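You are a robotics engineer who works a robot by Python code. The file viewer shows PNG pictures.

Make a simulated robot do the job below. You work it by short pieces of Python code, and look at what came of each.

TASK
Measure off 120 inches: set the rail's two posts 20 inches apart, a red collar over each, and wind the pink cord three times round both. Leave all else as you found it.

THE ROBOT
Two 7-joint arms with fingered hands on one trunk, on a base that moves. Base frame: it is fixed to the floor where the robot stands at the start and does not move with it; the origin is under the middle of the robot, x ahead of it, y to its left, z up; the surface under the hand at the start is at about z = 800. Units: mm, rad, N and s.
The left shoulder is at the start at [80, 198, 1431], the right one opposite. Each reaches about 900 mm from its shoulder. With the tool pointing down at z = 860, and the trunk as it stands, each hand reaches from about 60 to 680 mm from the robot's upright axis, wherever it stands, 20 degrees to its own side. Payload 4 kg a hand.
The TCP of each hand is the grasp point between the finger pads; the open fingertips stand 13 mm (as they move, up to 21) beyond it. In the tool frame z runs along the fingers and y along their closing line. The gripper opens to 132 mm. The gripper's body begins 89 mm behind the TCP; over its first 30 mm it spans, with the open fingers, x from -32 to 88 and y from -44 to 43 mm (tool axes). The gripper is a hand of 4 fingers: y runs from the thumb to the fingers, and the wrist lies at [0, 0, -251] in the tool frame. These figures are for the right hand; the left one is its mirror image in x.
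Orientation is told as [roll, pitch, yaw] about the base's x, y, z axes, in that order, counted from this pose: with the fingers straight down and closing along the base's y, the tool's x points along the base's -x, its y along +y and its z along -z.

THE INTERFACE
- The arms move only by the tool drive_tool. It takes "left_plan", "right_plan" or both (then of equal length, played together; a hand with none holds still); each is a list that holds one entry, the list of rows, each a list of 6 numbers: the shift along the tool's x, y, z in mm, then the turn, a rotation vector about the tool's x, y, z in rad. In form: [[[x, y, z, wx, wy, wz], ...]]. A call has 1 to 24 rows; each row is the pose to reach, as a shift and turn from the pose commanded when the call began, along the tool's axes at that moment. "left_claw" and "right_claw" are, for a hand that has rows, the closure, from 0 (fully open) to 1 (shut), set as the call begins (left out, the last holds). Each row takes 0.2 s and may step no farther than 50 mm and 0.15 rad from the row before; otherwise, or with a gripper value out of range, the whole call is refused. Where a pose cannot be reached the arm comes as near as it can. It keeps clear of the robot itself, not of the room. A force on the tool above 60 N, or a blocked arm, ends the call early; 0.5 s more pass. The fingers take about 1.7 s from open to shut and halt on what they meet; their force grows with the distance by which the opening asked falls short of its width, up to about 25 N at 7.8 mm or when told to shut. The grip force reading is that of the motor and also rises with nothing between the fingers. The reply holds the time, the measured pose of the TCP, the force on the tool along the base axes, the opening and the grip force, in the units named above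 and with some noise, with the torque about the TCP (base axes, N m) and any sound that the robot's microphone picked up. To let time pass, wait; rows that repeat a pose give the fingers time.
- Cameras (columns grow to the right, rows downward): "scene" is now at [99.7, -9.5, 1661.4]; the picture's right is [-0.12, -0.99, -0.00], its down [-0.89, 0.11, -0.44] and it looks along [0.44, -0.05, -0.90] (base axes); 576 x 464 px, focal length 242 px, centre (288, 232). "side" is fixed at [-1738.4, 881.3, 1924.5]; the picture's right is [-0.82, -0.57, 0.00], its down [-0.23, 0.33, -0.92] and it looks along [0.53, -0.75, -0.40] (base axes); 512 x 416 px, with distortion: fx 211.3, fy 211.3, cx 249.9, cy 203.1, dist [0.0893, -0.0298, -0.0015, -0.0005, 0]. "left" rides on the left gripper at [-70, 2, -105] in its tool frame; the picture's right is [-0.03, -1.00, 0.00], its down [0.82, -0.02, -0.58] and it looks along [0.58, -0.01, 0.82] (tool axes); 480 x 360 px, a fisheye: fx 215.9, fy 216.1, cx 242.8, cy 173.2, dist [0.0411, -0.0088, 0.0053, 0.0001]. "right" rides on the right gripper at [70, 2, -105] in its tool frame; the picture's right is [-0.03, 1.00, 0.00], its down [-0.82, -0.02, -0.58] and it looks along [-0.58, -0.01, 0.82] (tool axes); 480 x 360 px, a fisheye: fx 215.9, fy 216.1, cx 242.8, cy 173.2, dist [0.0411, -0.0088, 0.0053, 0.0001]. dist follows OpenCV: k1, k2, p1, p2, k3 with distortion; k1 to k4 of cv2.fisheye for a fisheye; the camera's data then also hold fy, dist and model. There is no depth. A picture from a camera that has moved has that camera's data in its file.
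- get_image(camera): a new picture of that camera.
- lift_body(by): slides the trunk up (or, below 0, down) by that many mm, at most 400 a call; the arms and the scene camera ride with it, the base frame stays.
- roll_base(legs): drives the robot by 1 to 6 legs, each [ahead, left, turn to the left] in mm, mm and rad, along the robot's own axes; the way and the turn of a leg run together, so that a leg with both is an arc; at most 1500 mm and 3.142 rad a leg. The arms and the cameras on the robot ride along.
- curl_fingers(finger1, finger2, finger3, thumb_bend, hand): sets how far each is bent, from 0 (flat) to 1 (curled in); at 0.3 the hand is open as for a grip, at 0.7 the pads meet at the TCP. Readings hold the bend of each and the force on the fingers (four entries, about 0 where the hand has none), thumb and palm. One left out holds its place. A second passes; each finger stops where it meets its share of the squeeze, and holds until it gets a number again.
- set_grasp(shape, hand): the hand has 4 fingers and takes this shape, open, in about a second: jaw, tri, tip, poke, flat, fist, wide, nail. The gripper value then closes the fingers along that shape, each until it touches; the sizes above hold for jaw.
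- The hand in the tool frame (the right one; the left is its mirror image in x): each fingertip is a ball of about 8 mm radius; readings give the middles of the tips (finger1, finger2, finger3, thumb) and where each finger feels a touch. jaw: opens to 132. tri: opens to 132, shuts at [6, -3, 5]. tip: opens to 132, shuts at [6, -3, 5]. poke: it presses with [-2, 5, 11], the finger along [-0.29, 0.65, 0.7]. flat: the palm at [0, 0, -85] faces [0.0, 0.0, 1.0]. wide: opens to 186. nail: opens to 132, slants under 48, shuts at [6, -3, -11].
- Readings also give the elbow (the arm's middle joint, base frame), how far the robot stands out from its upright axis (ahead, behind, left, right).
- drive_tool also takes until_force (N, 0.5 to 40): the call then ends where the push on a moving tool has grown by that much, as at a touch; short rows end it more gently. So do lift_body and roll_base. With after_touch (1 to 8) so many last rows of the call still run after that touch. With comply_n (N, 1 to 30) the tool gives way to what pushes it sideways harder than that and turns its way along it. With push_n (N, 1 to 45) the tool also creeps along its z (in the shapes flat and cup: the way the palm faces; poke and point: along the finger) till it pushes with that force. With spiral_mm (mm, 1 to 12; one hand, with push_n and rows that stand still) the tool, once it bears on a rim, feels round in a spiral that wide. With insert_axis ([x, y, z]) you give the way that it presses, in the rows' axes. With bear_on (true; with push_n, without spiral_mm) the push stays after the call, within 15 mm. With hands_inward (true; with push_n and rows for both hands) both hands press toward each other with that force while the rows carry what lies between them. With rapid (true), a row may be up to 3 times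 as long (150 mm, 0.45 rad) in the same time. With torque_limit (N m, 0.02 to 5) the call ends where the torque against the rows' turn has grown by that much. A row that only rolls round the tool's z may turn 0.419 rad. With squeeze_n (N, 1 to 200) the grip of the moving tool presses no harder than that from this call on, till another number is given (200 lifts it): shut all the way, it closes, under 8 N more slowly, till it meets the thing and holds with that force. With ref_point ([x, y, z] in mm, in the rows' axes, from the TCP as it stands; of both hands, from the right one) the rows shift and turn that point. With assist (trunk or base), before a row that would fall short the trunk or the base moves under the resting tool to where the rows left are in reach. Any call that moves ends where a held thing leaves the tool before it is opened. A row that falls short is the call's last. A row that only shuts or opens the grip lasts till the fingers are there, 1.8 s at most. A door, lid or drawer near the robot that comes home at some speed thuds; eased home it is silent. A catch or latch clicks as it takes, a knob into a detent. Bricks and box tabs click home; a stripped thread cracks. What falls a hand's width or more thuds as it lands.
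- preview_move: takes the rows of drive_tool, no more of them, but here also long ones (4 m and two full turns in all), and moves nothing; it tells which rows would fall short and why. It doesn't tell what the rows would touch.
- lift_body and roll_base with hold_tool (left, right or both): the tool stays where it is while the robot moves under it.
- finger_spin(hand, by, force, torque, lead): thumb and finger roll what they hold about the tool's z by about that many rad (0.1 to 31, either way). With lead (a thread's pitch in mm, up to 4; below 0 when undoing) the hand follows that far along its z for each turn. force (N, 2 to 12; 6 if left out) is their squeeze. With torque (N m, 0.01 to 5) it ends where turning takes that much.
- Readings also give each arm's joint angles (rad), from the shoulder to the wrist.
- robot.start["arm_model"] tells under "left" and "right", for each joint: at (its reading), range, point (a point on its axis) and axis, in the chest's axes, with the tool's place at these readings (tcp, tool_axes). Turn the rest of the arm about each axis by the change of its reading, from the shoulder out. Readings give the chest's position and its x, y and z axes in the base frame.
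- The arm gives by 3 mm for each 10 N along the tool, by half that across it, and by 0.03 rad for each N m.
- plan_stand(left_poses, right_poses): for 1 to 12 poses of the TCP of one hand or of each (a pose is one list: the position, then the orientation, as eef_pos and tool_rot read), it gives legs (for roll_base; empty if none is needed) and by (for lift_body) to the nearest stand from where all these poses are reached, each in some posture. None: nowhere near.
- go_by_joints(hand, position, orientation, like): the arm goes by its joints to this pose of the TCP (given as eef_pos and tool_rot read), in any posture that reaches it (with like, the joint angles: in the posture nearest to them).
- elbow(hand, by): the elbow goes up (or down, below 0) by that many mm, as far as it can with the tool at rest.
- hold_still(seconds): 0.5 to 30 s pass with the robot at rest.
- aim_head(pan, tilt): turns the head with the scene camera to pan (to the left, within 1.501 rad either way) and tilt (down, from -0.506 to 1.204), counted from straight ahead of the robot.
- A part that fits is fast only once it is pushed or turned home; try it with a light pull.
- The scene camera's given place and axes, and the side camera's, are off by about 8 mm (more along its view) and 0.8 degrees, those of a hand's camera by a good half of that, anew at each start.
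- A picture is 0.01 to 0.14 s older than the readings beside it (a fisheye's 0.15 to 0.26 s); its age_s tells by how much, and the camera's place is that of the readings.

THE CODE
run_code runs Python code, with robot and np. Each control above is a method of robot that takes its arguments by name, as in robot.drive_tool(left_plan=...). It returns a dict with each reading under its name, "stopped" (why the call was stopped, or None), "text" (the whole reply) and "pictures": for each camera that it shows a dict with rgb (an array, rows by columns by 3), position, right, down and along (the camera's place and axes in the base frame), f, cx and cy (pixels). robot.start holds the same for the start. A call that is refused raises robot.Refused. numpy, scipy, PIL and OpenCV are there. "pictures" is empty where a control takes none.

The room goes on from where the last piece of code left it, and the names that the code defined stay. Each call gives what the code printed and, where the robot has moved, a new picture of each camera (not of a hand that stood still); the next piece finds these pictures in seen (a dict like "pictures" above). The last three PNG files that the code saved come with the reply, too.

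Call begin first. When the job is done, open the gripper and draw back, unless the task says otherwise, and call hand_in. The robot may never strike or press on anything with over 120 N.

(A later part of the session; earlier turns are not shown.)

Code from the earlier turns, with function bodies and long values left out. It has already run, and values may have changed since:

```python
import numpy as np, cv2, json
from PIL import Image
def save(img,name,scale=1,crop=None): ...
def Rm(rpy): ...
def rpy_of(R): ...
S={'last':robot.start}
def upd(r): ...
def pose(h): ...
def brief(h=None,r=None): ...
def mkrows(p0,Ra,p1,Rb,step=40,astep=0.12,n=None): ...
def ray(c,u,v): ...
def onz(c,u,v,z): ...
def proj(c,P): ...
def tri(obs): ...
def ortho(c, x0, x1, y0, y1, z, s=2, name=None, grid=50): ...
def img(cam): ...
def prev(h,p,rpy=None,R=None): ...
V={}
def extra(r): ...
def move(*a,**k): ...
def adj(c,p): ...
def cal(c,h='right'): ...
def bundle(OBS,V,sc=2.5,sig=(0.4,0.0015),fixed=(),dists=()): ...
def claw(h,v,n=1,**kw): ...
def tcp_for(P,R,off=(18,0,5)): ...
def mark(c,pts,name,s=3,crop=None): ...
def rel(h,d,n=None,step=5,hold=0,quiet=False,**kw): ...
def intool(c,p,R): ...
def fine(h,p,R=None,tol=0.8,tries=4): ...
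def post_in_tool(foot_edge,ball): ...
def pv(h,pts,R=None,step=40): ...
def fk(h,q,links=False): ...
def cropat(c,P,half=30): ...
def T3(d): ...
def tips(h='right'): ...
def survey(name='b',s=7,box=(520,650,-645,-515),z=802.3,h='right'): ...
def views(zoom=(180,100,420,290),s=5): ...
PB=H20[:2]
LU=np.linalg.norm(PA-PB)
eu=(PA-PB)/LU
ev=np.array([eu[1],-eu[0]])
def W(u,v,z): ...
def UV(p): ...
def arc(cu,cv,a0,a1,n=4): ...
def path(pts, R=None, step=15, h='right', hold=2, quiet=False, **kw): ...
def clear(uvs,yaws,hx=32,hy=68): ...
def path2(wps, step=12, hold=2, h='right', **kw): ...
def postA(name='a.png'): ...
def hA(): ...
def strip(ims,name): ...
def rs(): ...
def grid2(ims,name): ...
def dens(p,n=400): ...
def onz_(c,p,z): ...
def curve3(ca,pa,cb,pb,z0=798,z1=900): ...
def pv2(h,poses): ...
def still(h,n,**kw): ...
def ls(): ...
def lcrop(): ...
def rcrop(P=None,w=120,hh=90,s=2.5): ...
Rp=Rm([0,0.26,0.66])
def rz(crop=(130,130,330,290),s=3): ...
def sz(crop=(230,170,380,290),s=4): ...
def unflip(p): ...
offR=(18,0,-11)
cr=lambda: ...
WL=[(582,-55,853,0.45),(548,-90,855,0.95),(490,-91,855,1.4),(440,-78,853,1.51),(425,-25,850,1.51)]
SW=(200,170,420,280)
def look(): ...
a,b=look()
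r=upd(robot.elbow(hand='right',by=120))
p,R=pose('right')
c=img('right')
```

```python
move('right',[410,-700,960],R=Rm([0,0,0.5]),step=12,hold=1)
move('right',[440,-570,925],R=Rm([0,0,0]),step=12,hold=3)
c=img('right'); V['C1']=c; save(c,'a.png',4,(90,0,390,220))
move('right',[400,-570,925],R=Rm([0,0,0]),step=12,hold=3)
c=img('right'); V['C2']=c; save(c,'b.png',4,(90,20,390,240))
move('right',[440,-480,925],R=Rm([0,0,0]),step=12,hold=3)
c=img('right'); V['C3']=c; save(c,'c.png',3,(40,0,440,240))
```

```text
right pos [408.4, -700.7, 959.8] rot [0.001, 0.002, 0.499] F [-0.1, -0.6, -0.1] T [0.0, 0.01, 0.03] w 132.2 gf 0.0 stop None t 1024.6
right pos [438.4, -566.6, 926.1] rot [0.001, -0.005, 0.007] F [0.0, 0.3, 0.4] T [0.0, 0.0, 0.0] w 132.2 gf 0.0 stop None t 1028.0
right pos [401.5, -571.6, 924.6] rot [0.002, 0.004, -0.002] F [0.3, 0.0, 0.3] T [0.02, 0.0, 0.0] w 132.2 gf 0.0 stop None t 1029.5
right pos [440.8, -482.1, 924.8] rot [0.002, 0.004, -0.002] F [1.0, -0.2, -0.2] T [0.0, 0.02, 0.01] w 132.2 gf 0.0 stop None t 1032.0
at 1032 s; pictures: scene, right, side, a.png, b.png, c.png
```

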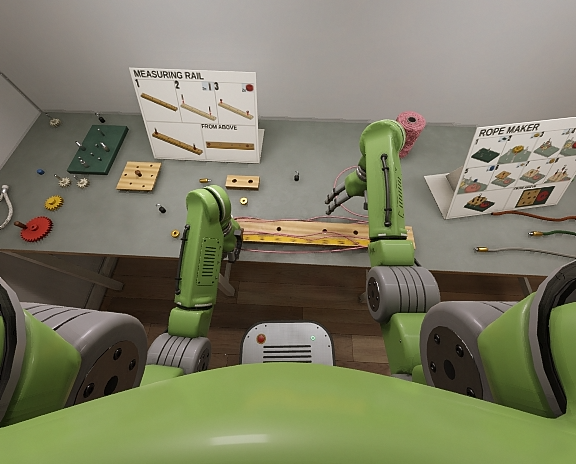

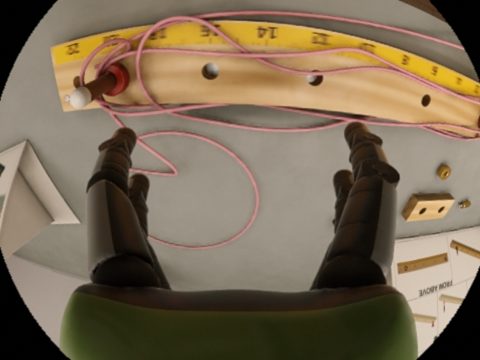

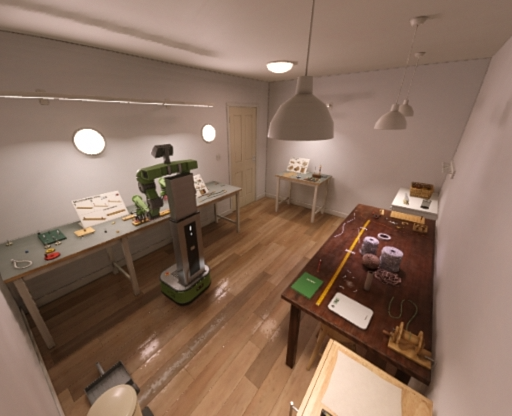

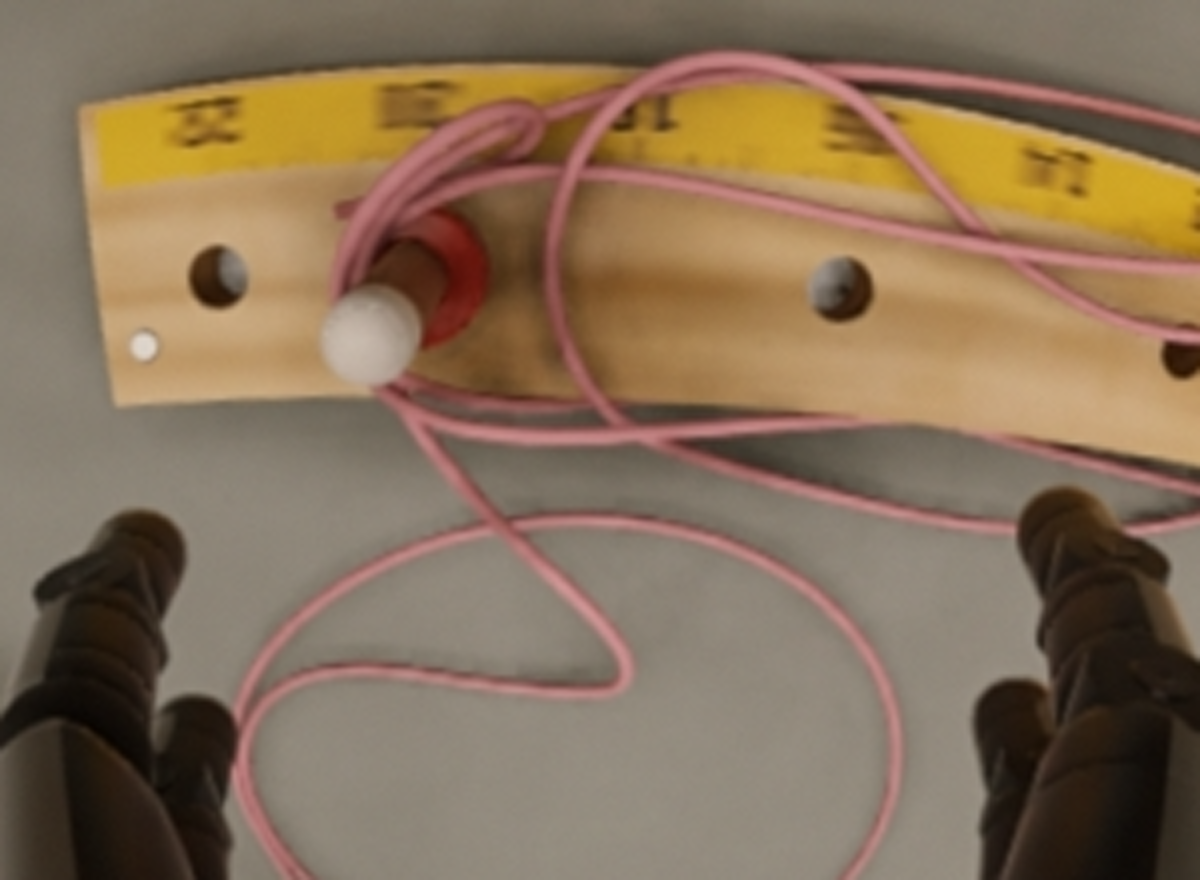

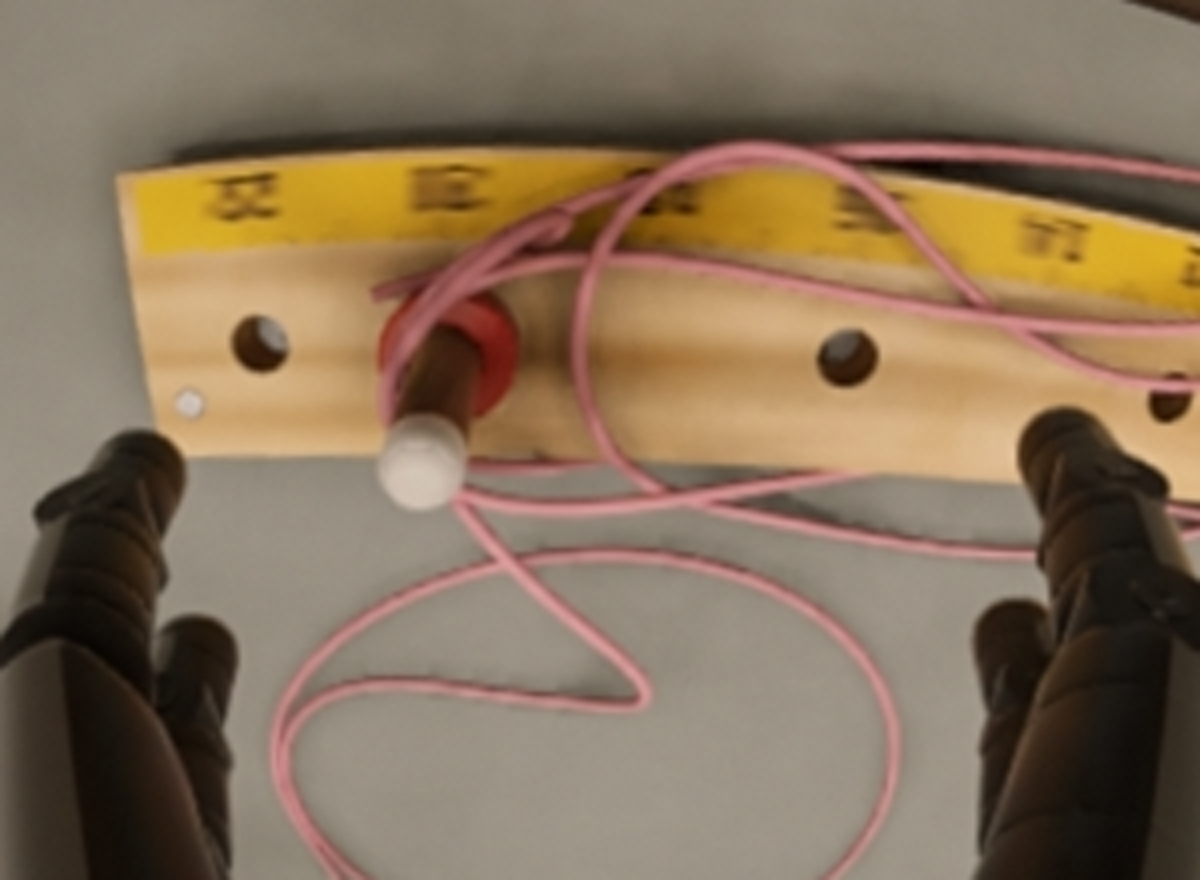

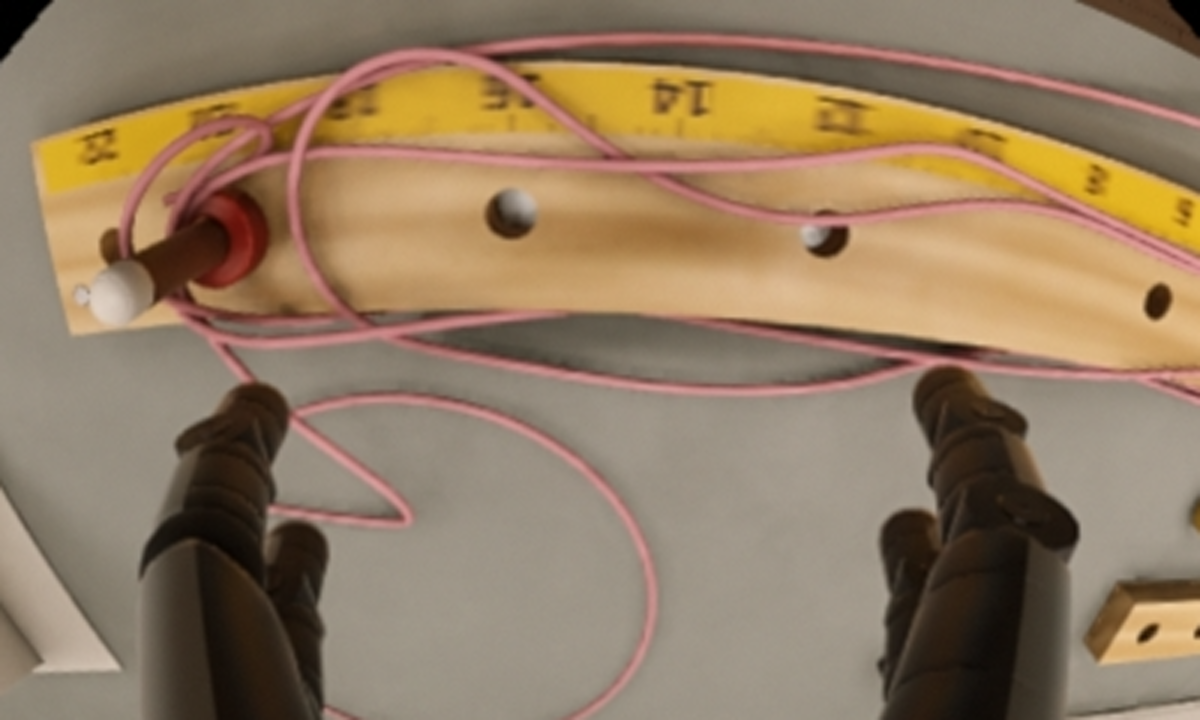

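```python
c1,c2,c3=[cal(V[k],'right') for k in ('C1','C2','C3')]
def raw(ps,s,o): return (np.array(ps,float)+.5)/s-.5+np.array(o)
def dense(a,n=600): 
    from scipy.interpolate import splprep,splev
    t,_=splprep(a.T,s=0,k=min(3,len(a)-1)); return np.array(splev(np.linspace(0,1,n),t)).T
def tri(pa,ca,others,zr=(800,900)):
    out=[]
    for px in pa:
        best=None
        for z in np.arange(zr[0],zr[1],0.5):
            Q=onz_(ca,px,z); d=sum(np.linalg.norm(cv-proj(cb,Q),axis=1).min()**2 for cb,cv in others)
            if best is None or d<best[0]: best=(d,Q)
        print(np.r_[UV(best[1]),best[1][2]].round(1),round(best[0]**.5,2)); out.append(best[1])
    return np.array(out)
b1=raw([(900,515),(780,482),(680,452),(620,422),(585,385),(562,330),(553,260),(562,195),(590,135),(640,87),(700,62),(750,60),(810,73),(870,110),(930,175),(985,235),(1050,290),(1120,322)],4,(90,0))
b2=raw([(950,549),(830,535),(720,512),(655,490),(612,455),(587,400),(580,340),(590,275),(618,220),(665,178),(720,154),(770,149),(830,163),(890,205),(945,268),(1000,315),(1060,360),(1130,383)],4,(90,20))
b3=raw([(640,387),(500,365),(400,340),(350,318),(315,275),(297,220),(295,170),(312,115),(350,75),(400,55),(440,55),(490,68),(540,100),(600,147),(660,182),(730,208),(800,219)],3,(40,0))
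print('off bight'); OB=tri(b1[1:-1],c1,[(c2,dense(b2)),(c3,dense(b3))])
f1=raw([(410,410),(460,428),(550,436),(650,432),(750,424),(850,420)],4,(90,0)); f2=raw([(465,495),(520,506),(600,507),(700,497),(780,484),(870,476)],4,(90,20))
print('thick far'); tri(f1[1:],c1,[(c2,dense(f2))])
n1=raw([(420,205),(470,182),(550,171),(650,180),(800,208),(950,240),(1100,260)],4,(90,0)); n2=raw([(470,295),(520,268),(600,257),(700,268),(850,296),(1000,318),(1150,328)],4,(90,20))
print('near on'); tri(n1[1:],c1,[(c2,dense(n2))])
m1=raw([(550,118),(600,98),(850,72),(950,80),(1100,105)],4,(90,0)); m2=raw([(560,208),(620,187),(740,162),(860,152),(1000,154),(1190,172)],4,(90,20))
print('near0'); tri(m1,c1,[(c2,dense(m2))]);
```

```text
off bight
[ 95.   58.7 810.5] 0.37
[ 65.7  50.4 814. ] 0.16
[ 49.   40.8 820. ] 1.0
[ 39.9  29.  828.5] 1.75
[ 34.1  14.7 832. ] 1.9
[ 31.8  -2.1 834.5] 1.9
[ 33.5 -17.1 836.5] 1.47
[ 39.1 -30.5 838.5] 0.69
[ 49.  -41.3 840. ] 0.32
[ 61.4 -48.  837. ] 1.06
[ 73.3 -50.5 827. ] 0.97
[ 86.8 -49.1 828. ] 0.61
[101.3 -42.5 828.5] 1.02
[117.7 -29.5 828. ] 0.74
[135.7 -17.3 824. ] 1.5
[161.2  -5.6 815. ] 0.31
thick far
[ 11.7  35.3 845. ] 0.02
[ 32.4  37.2 844. ] 0.05
[ 55.5  36.5 840.5] 0.03
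[ 80.5  35.7 832. ] 0.05
[108.6  35.5 822. ] 0.04
near on
[ 14.5 -20.1 844. ] 0.06
[ 30.4 -22.2 830. ] 0.1
[ 53.  -20.8 824. ] 0.07
[ 88.1 -17.2 825.5] 0.05
[126.7 -14.5 824. ] 0.03
[166.6 -17.2 828.5] 0.11
near0
[ 29.8 -34.4 826. ] 0.13
[ 40.8 -39.2 829.5] 0.03
[ 97.8 -51.5 820.5] 0.12
[125.  -54.7 813.5] 0.12
[174.3 -59.4 801. ] 0.13
at 1032 s; pictures: none, as the robot has not moved
```

```python
Rd=Rm([0,0.08,-1.63]); offR2=(-18,0,-11)
T=tcp_for(W(30,3,837.5),Rd,offR2); print(T,UV(T))
move('right',[T[0],T[1]+15,940],R=Rd,step=12,hold=2,right_claw=1.0,squeeze_n=6)
move('right',T+[0,0,30],R=Rd,step=5,hold=3,until_force=2)
c=img('right'); V['D1']=c; mark(cal(c,'right'),[W(32,0,830),W(32,0,836),W(0,0,900)],'r.png',2.5)
print(S['last']['right_joint angles'],S['last']['chest position'])
```

```text
[ 398.53 -561.55  827.97] [48.82  2.97]
right pos [397.7, -545.3, 939.2] rot [0.005, 0.076, -1.628] F [-0.2, -0.3, 0.3] T [-0.01, 0.0, -0.01] w 43.0 gf 0.1 stop None t 1035.7
right pos [400.4, -561.7, 859.8] rot [0.002, 0.078, -1.628] F [0.4, -0.7, -0.1] T [-0.01, 0.0, 0.01] w 0.0 gf 6.3 stop None t 1039.9
[0.291, -0.518, 1.405, 0.876, 0.866, -2.218, 0.574] [-43.3, -277.7, 1311.6]
at 1040 s; pictures: scene, right, side, r.png
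```

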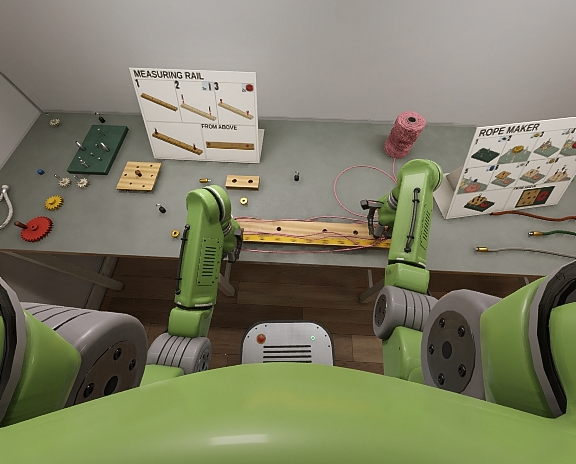

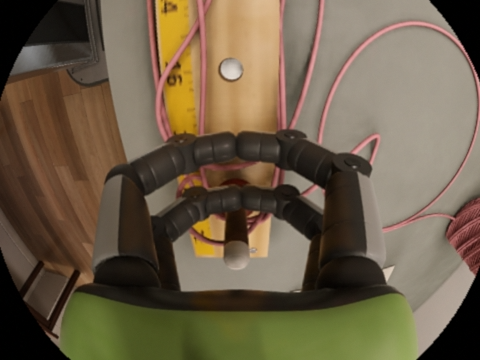

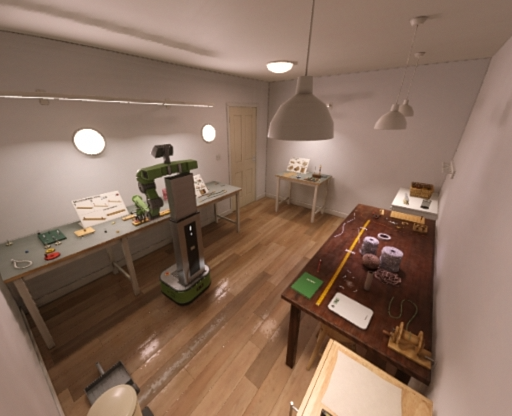

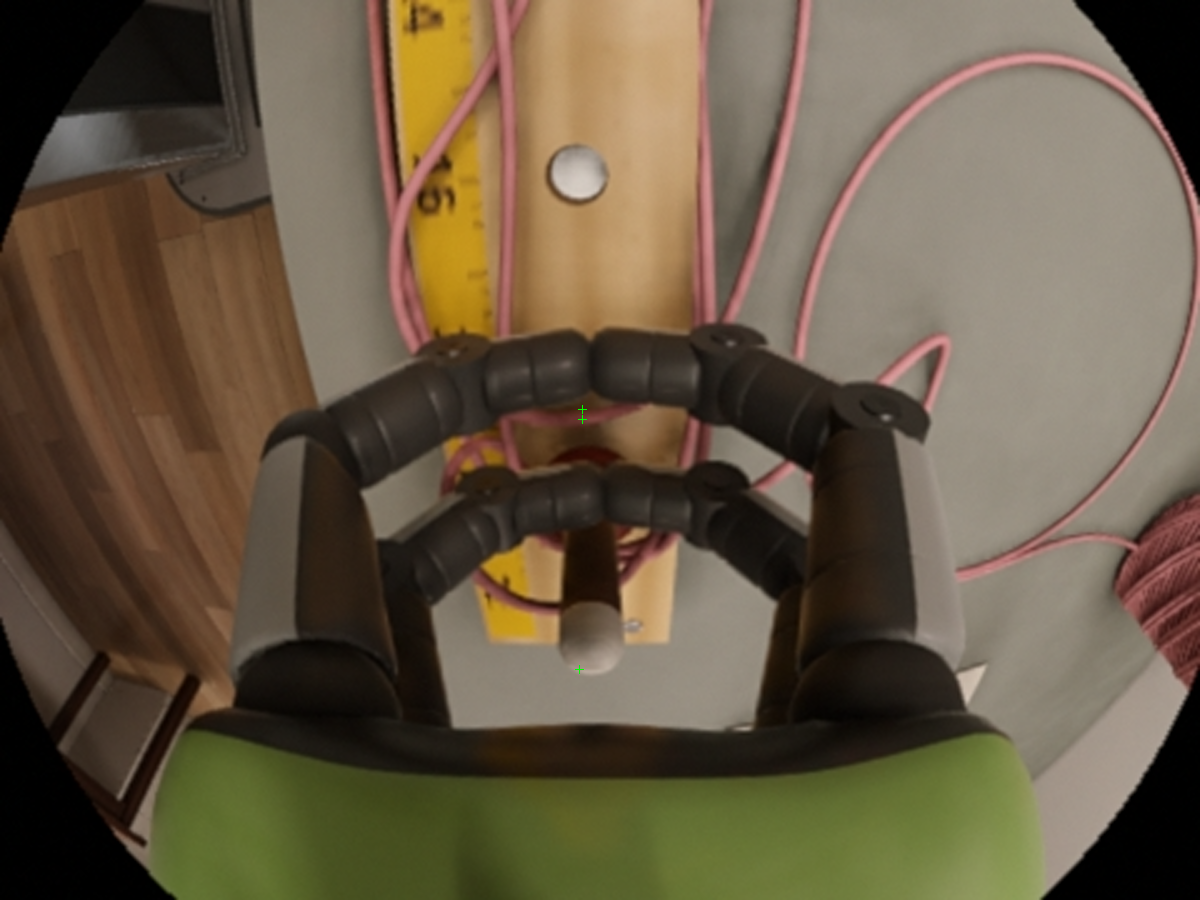

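```python
h='right'
fine(h,T+[0,0,14],R=Rd); a=[rs()]
rel(h,[0,0,-20],step=1,until_force=2.0); a+=[rs()]
d=W(55,0,0)-W(0,0,0)
rel(h,d,step=3,hold=1,push_n=2); a+=[rs()]
rel(h,[0,0,30],step=4,hold=2); a+=[rs()]
Image.fromarray(np.vstack([np.hstack(a[:2]),np.hstack(a[2:])])).save('g.png')
```

```text
right pos [398.0, -560.7, 841.8] rot [0.002, 0.078, -1.628] F [0.4, 0.4, 0.2] T [0.03, -0.01, -0.03] w 0.0 gf 5.8 stop None t 1044.3
right pos [398.5, -561.8, 827.7] rot [0.002, 0.078, -1.628] F [-0.7, -0.3, 1.5] T [-0.02, 0.01, 0.0] w 0.0 gf 5.5 stop stopped in row 17 (right hand): the force on the tool changed by as much as was asked; the commanded pose now lies on the row's line, as far along as the tool got t 1048.3
   ff [0.1, 0.1, 0.1, 0.0, 0.1, 0.0] None None
   !! stopped in row 17 (right hand): the force on the tool changed by as much as was asked; the commanded pose now lies on the row's line, as far along as the tool got
right pos [401.9, -505.7, 827.6] rot [0.0, 0.084, -1.63] F [-0.6, -1.1, 2.2] T [-0.01, 0.0, 0.0] w 0.0 gf 6.4 stop None t 1052.5
   ff [0.0, 0.0, 0.0, 0.0, 0.0, 0.0] None None
right pos [401.2, -507.1, 857.9] rot [0.002, 0.085, -1.63] F [0.3, 0.6, -0.3] T [0.03, -0.03, 0.01] w 0.0 gf 5.6 stop None t 1054.7
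   ff [0.1, 0.0, 0.1, 0.0, 0.1, 0.1] None [-0.44, 0.07, 0.39]
at 1055 s; pictures: scene, right, side, g.png
```

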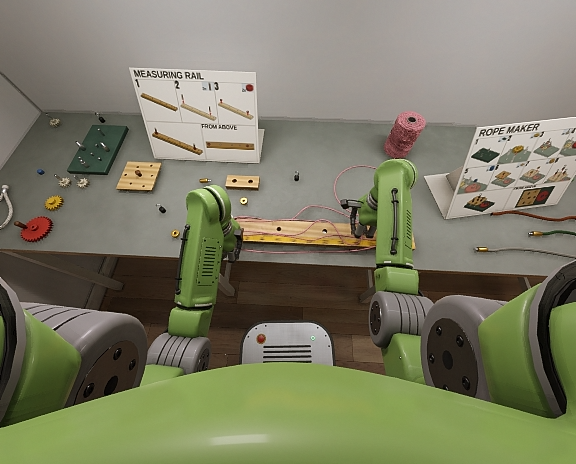

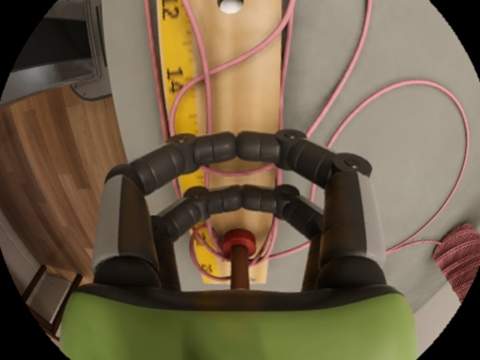

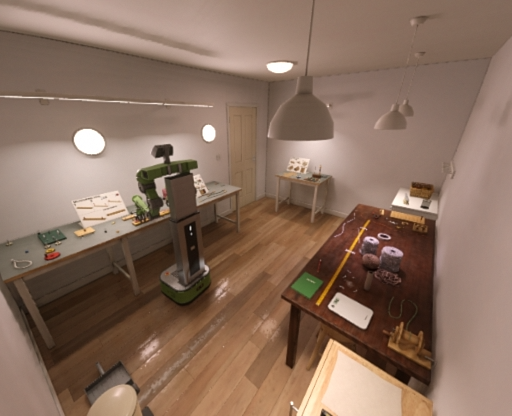

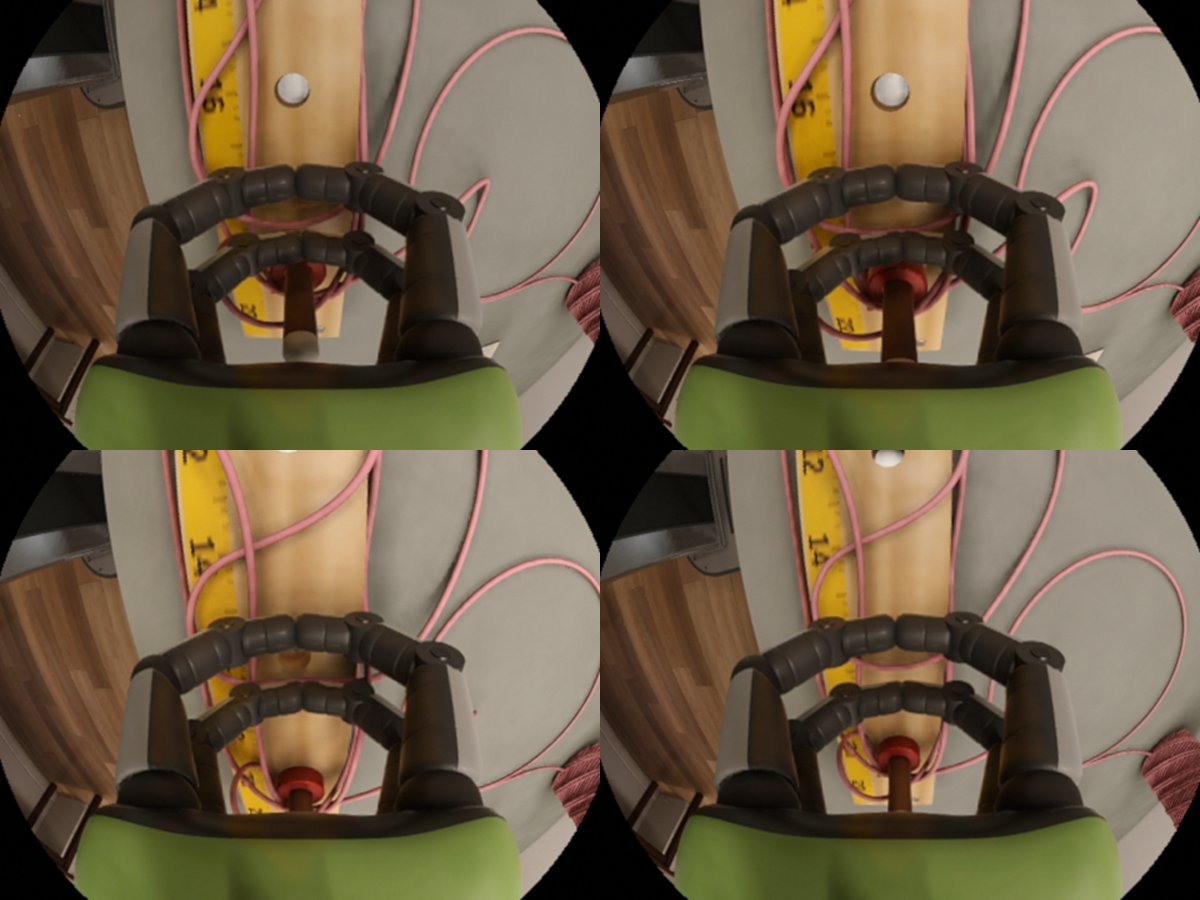

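```python
rel('right',[0,0,65],step=10,hold=1)
move('right',[440,-535,925],R=Rm([0,0,-0.06]),step=12,hold=3,right_claw=0.5)
c=img('right'); V['C1']=c; save(c,'a.png',4,(90,0,390,220))
move('right',[440,-490,925],R=Rm([0,0,-0.06]),step=12,hold=3)
c=img('right'); V['C3']=c; save(c,'c.png',4,(90,0,390,220))
save(img('scene'),'b.png',6,(230,170,430,290))
```

```text
right pos [402.1, -507.3, 922.2] rot [0.002, 0.085, -1.63] F [0.1, 0.7, -0.9] T [0.01, -0.03, -0.01] w 0.0 gf 6.2 stop None t 1056.5
   ff [0.1, 0.0, 0.0, 0.0, 0.0, 0.0] None None
right pos [440.7, -533.5, 923.8] rot [0.0, 0.004, -0.066] F [0.0, -0.8, 0.0] T [0.02, -0.01, -0.03] w 65.8 gf 0.1 stop None t 1060.0
right pos [439.0, -490.0, 925.0] rot [0.001, -0.002, -0.06] F [-0.8, 0.6, 0.6] T [-0.04, -0.01, -0.03] w 65.8 gf 0.2 stop None t 1061.5
at 1062 s; pictures: scene, right, side, a.png, c.png, b.png
```

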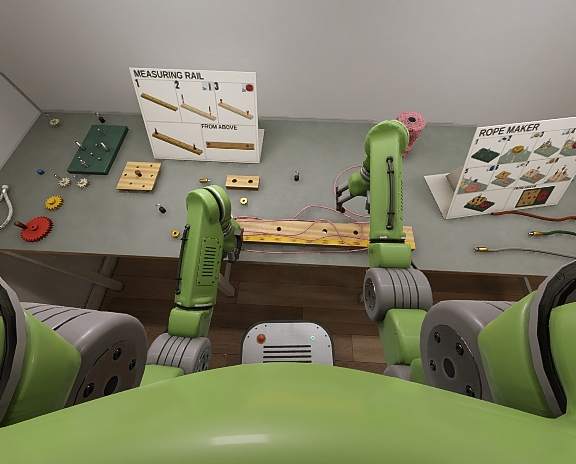

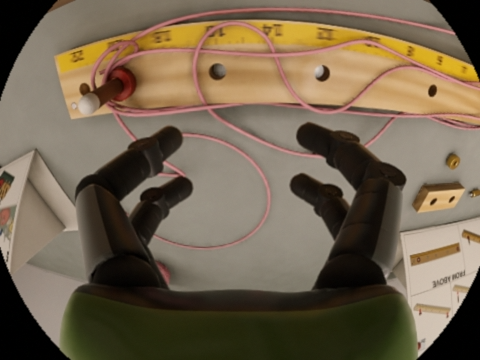

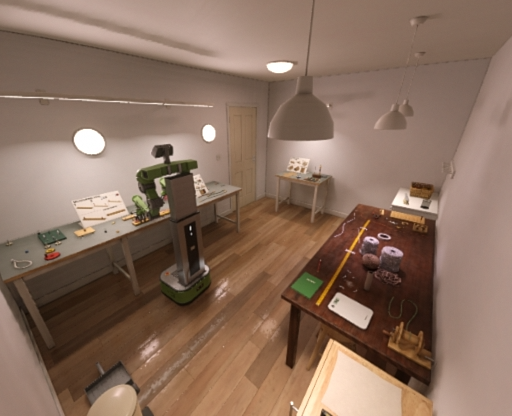

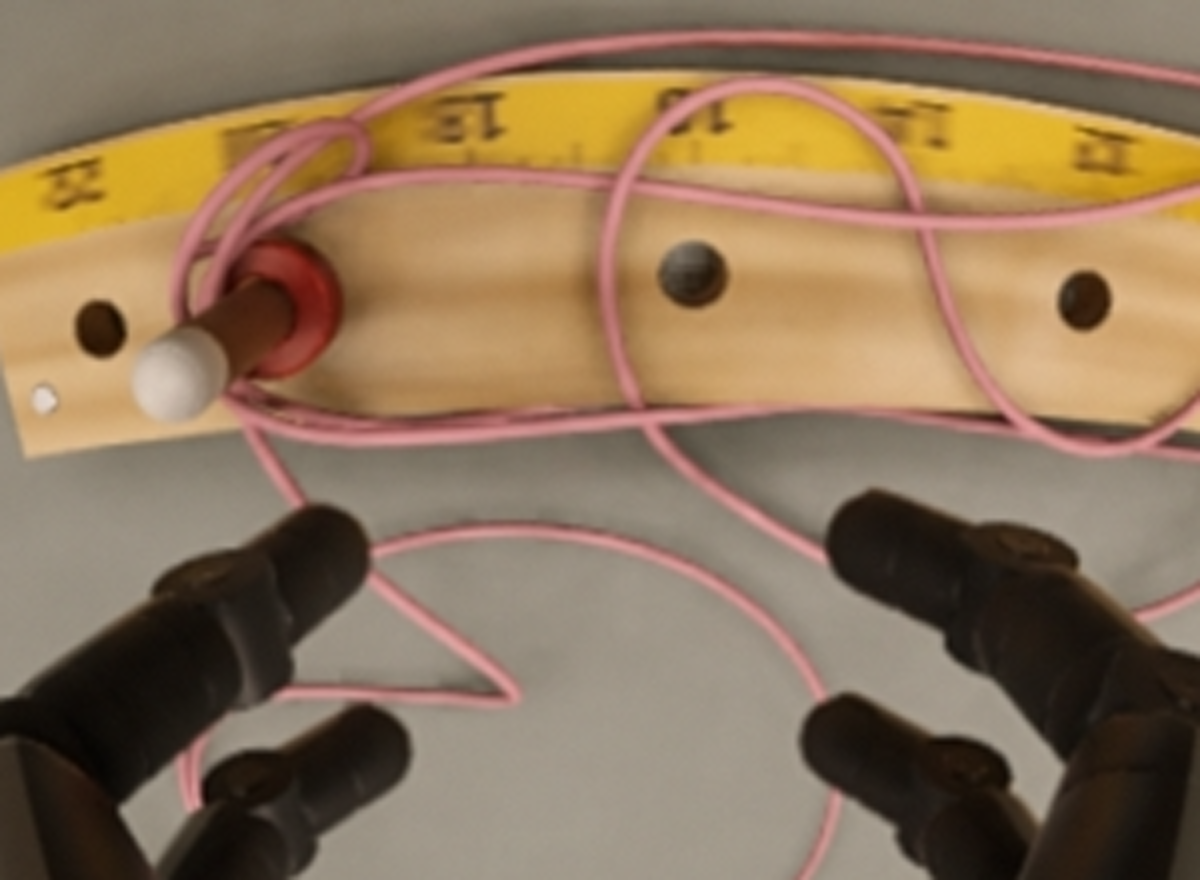

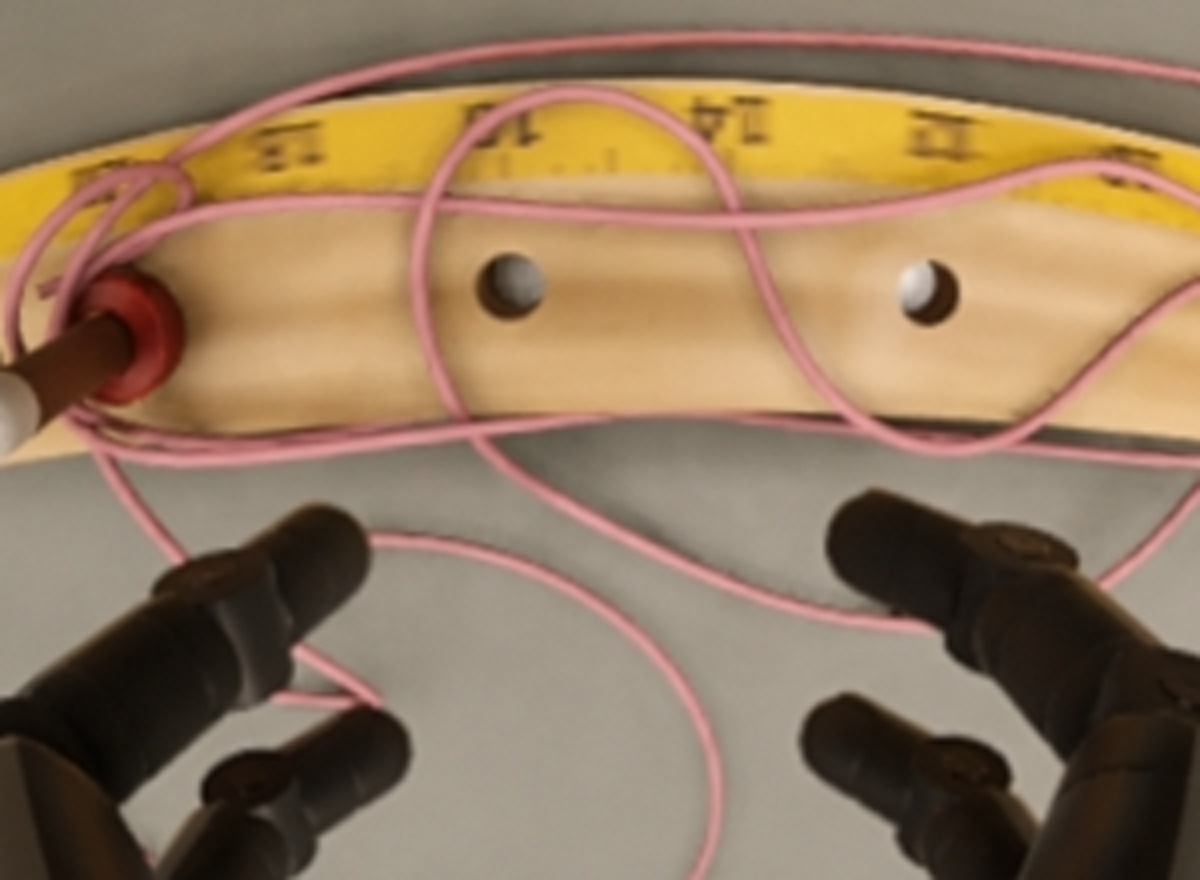

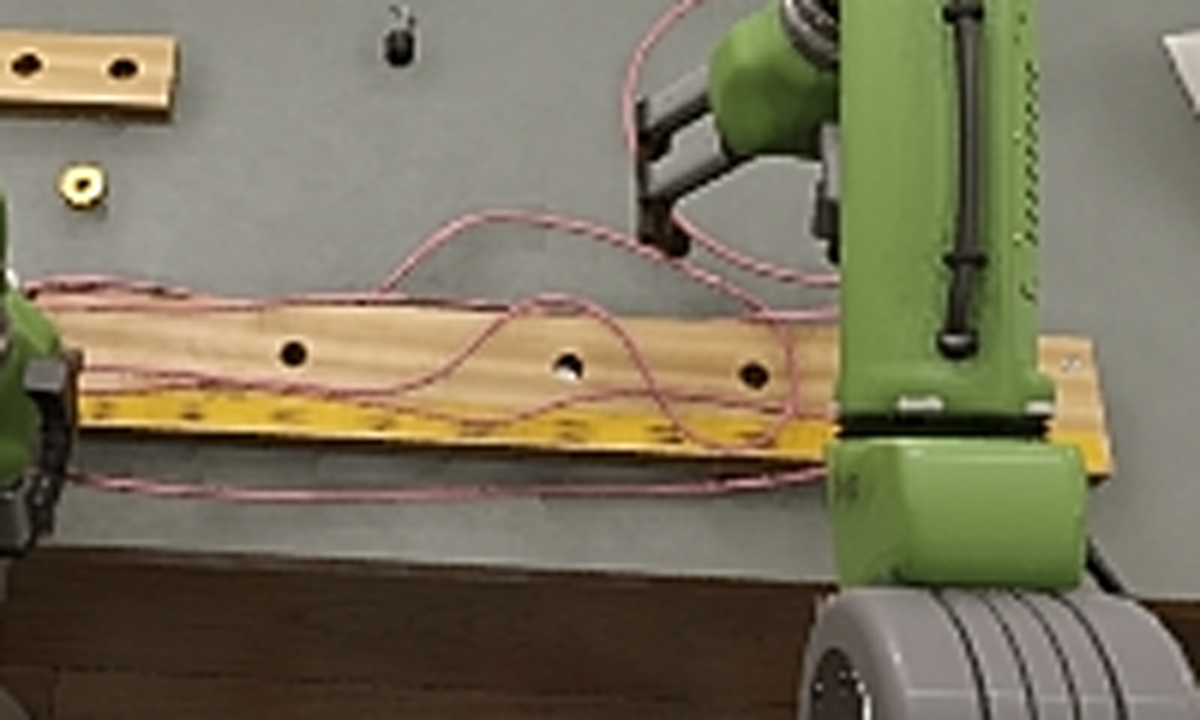

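```python
c1,c3=cal(V['C1'],'right'),cal(V['C3'],'right')
b1=raw([(650,425),(628,385),(614,335),(607,280),(610,225),(622,180)],4,(90,0))
b3=raw([(500,465),(470,425),(445,385),(428,335),(419,280),(421,235),(435,190),(460,145)],4,(90,0))
OB=tri(b1,c1,[(c3,dense(b3))])
for px in b1: print(UV(onz_(c1,px,828)).round(1))
print('hole',UV(onz_(c1,raw([(692,274)],4,(90,0))[0],824.5)),UV(onz_(c3,raw([(510,286)],4,(90,0))[0],824.5)))
```

```text
[ 90.4  40.6 817.5] 0.05
[ 84.9  29.  820. ] 0.03
[ 81.7  15.4 823.5] 0.05
[ 80.4   1.7 824.5] 0.04
[ 81.4 -11.5 825. ] 0.03
[ 84.5 -22.  821.5] 0.06
[89.9 37.3]
[84.7 27. ]
[81.7 14.5]
[80.4  1.2]
[ 81.4 -11.8]
[ 84.4 -22.1]
hole [100.39   0.5 ] [101.96   0.35]
at 1062 s; pictures: none, as the robot has not moved
```

```python
PB=W(82,13,827); Rp=Rm([0,-0.22,0.02]); T=tcp_for(PB+[0,0,17],Rp,offR); print(UV(T),T)
move('right',[T[0],T[1]+8,905],R=Rp,step=8,hold=1,right_claw=0.92)
move('right',T,R=Rp,step=4,hold=2,until_force=2); fine('right',T,R=Rp)
c=img('right'); mark(cal(c,'right'),[PB,W(80.4,1.5,827),W(85,28,827)],'r.png',3,(40,0,440,280))
print(S['last']['right_joint angles'],S['last']['chest position'])
```

```text
Traceback (most recent call last):
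  File "code185", line 1, in <module>
    PB=W(82,13,827); Rp=Rm([0,-0.22,0.02]); T=tcp_for(PB+[0,0,17],Rp,offR); print(UV(T),T)
                                                                                  ~~^^^
  File "code80", line 7, in UV
    def UV(p): d=np.array(p[:2])-PB; return np.array([d@eu,d@ev])
                 ~~~~~~~~~~~~~~~^~~
ValueError: operands could not be broadcast together with shapes (2,) (3,)
at 1062 s; pictures: none, as the robot has not moved
```

```python
PB=PB[:2]-82*eu-13*ev; print(PB, W(LU,0,0))
Pc=W(82,13,827); Rp=Rm([0,-0.22,0.02]); T=tcp_for(Pc+[0,0,17],Rp,offR); print(UV(T),T)
move('right',[T[0],T[1]+8,905],R=Rp,step=8,hold=1,right_claw=0.92)
move('right',T,R=Rp,step=4,hold=2,until_force=2); fine('right',T,R=Rp)
c=img('right'); mark(cal(c,'right'),[Pc,W(80.4,1.5,827),W(85,28,827)],'r.png',3,(40,0,440,280))
print(S['last']['right_joint angles'],S['last']['chest position'])
```

```text
[ 392.6 -610.1] [ 423.3 -104.2    0. ]
[83.61 32.9 ] [ 430.51 -528.64  837.19]
right pos [432.0, -520.6, 904.8] rot [-0.007, -0.214, 0.024] F [0.3, 0.2, -0.2] T [0.02, -0.03, 0.01] w 12.7 gf 1.2 stop None t 1063.2
right pos [427.9, -529.5, 839.2] rot [0.002, -0.219, 0.022] F [0.8, 1.1, -0.2] T [0.02, 0.02, 0.0] w 9.8 gf 0.0 stop None t 1067.4
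right pos [430.8, -528.6, 837.4] rot [0.004, -0.219, 0.022] F [-0.3, -0.5, 0.8] T [-0.02, 0.02, 0.01] w 9.8 gf 0.1 stop None t 1071.5
[0.169, -0.45, 0.96, 1.347, 0.71, -2.011, -1.084] [-43.2, -277.6, 1311.6]
at 1072 s; pictures: scene, right, side, r.png
```

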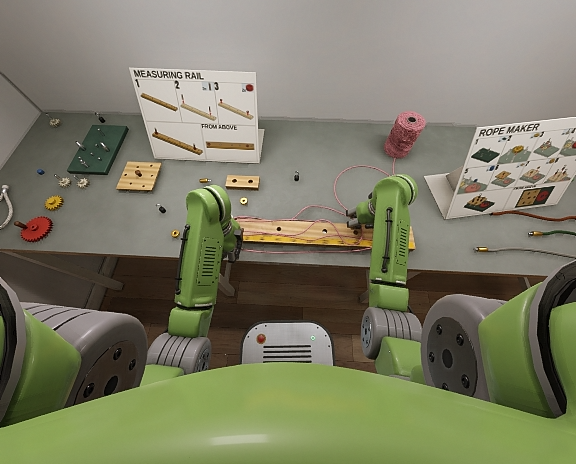

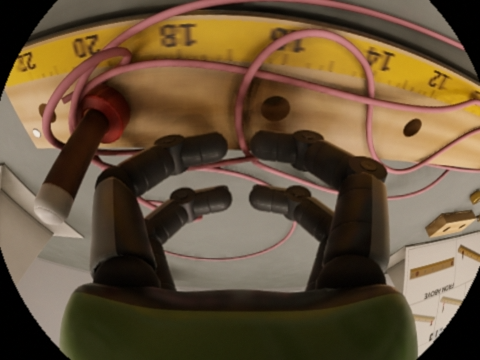

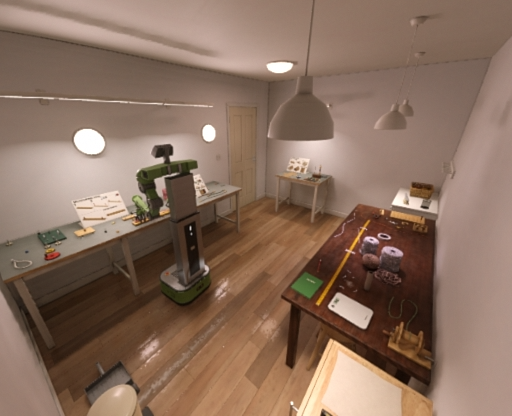

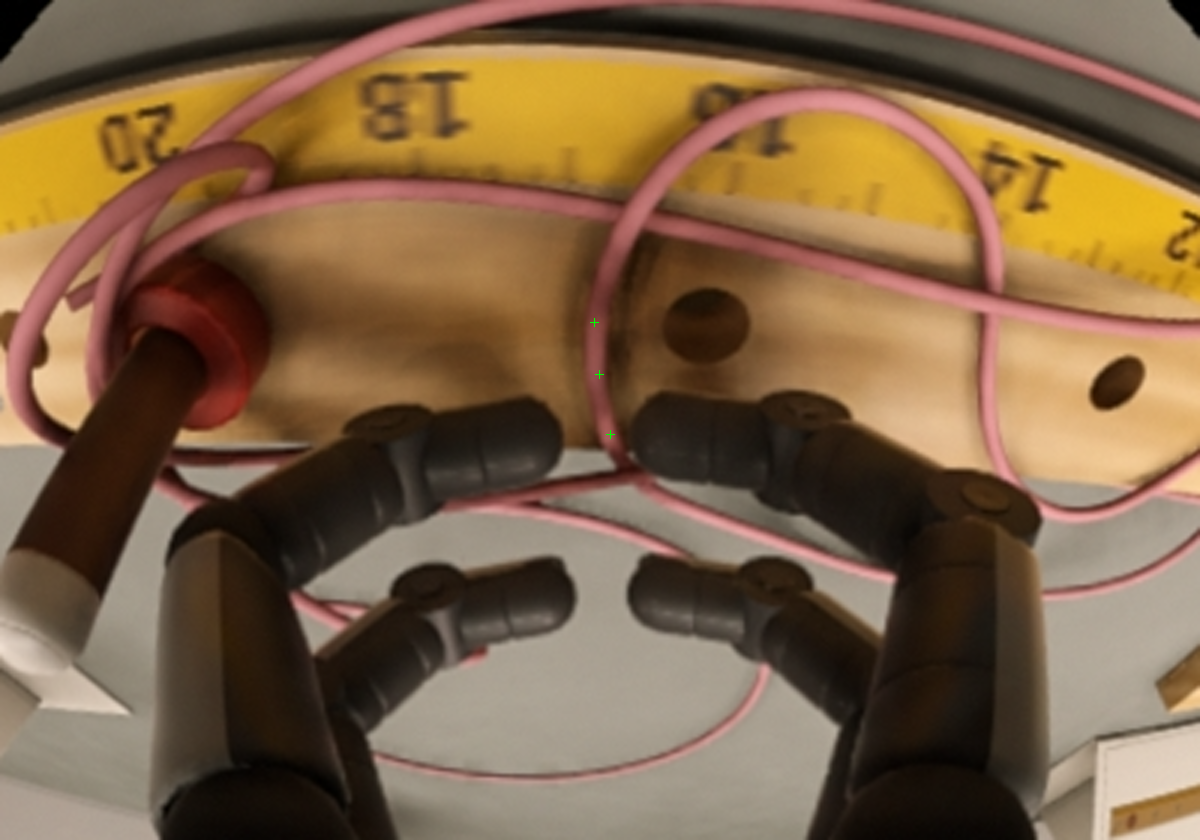

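```python
h='right'
rel(h,[0,0,-14],step=1,until_force=2.5); still(h,5,push_n=6); still(h,9,push_n=5,squeeze_n=5,right_claw=1.0)
rel(h,[0,0,10],step=1.5,hold=1); a=[rs()]
still(h,4,squeeze_n=12); rel(h,[0,0,20],step=2,hold=1); still(h,4,squeeze_n=20); a+=[rs()]
grid2(a,'g.png'); print(S['last']['right_fingertips'])
```

```text
right pos [431.8, -528.3, 828.5] rot [0.002, -0.219, 0.022] F [0.7, 0.0, 0.4] T [-0.01, -0.02, 0.0] w 9.8 gf 0.0 stop stopped in row 12 (right hand): the force on the tool changed by as much as was asked; the commanded pose now lies on the row's line, as far along as the tool got t 1074.5
   ff [0.2, 0.0, 0.1, 0.1, 0.1, 0.1] None None
   !! stopped in row 12 (right hand): the force on the tool changed by as much as was asked; the commanded pose now lies on the row's line, as far along as the tool got
right pos [432.4, -528.3, 827.1] rot [0.002, -0.219, 0.022] F [0.4, -0.3, 7.0] T [-0.02, 0.17, -0.03] w 10.2 gf 0.0 stop None t 1076.0
   ff [3.2, 0.1, 0.1, 0.1, 3.3, 0.1] [-0.46, -0.17, 5.02]
right pos [432.7, -528.1, 827.4] rot [0.002, -0.219, 0.022] F [-0.6, -0.1, 4.7] T [-0.01, 0.1, -0.01] w 0.3 gf 4.9 stop None t 1077.9
   ff [3.4, 0.0, 0.0, 0.0, 2.5, 0.1] [-0.11, 0.32, 5.3]
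right pos [432.1, -529.3, 835.0] rot [0.004, -0.221, 0.022] F [0.5, -0.3, 0.3] T [0.01, 0.01, -0.04] w 0.3 gf 2.9 stop None t 1079.8
   ff [0.2, 0.0, 0.0, 0.1, 0.0, 0.0] None None
right pos [432.1, -529.3, 834.9] rot [0.002, -0.219, 0.022] F [0.0, -0.7, -0.3] T [0.06, 0.01, 0.0] w 0.3 gf 5.4 stop None t 1080.7
   ff [0.1, 0.0, 0.1, 0.0, 0.0, 0.0] [0.13, 0.14, -0.18]
right pos [432.1, -529.3, 855.4] rot [0.002, -0.219, 0.022] F [0.2, -0.3, 0.5] T [0.01, 0.0, -0.02] w 0.3 gf 5.0 stop None t 1083.3
   ff [0.0, 0.1, 0.0, 0.0, 0.0, 0.1] None None
right pos [432.0, -529.3, 855.5] rot [0.002, -0.219, 0.022] F [0.1, 0.2, -0.1] T [-0.01, -0.01, 0.01] w 0.3 gf 8.7 stop None t 1084.1
   ff [0.1, 0.0, 0.0, 0.0, 0.0, 0.0] [-0.28, -0.19, 0.0]
[[17.9, 7.2, -10.3], [-18.6, 5.8, -10.1], [-18.3, -6.6, -10.5], [19.0, -7.4, -10.8]]
at 1084 s; pictures: scene, right, side, g.png
```

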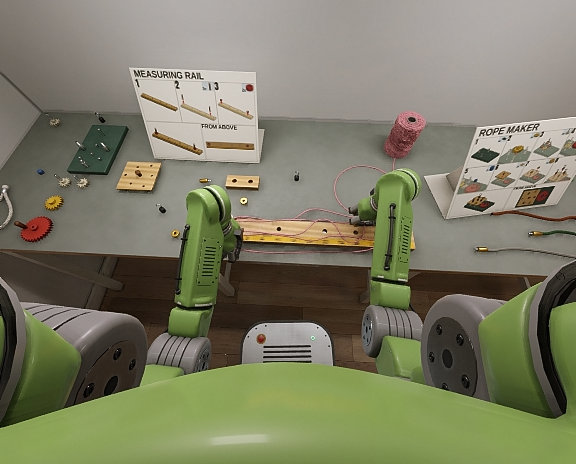

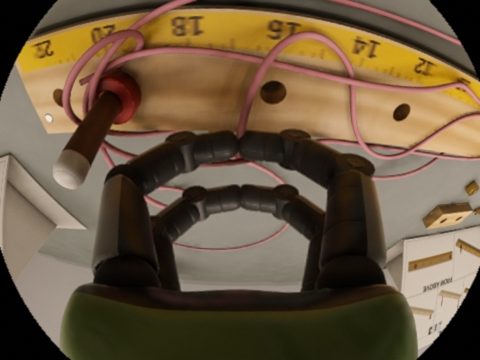

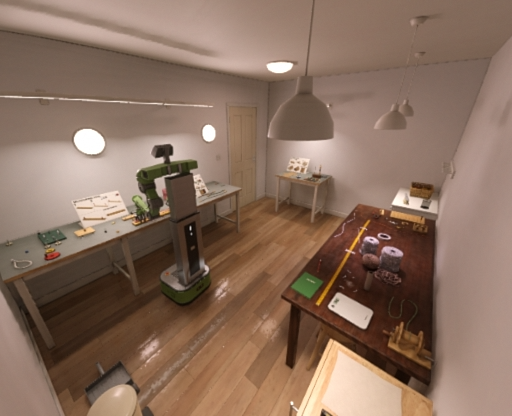

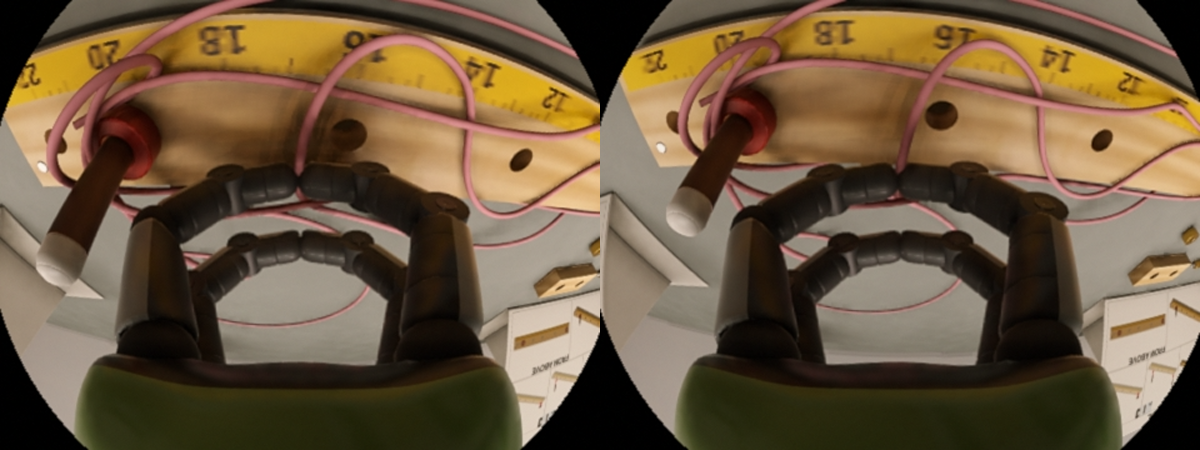

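```python
Rq=Rm([0,-0.05,-0.06])
path([W(82,28,890),W(65,22,912)],Rq,step=4,h='right',hold=2,until_force=3); a=[rs()]
path([W(15,18,912)],Rq,step=4,h='right',hold=2,until_force=3); a+=[rs()]
Image.fromarray(np.vstack([np.hstack(a),np.hstack([ls(),sz((220,170,420,320),3)])])).save('g.png')
```

```text
uv [66. 22.] z 910.3 F [0.6, 0.6, -0.1] meanF [-0.39, -0.04, -0.08] gf 8.3 t 1087.9
uv [14. 19.] z 913.5 F [-0.1, -0.5, -0.4] meanF [0.32, 0.2, -0.6] gf 9.1 t 1091.1
at 1091 s; pictures: scene, right, side, g.png
```

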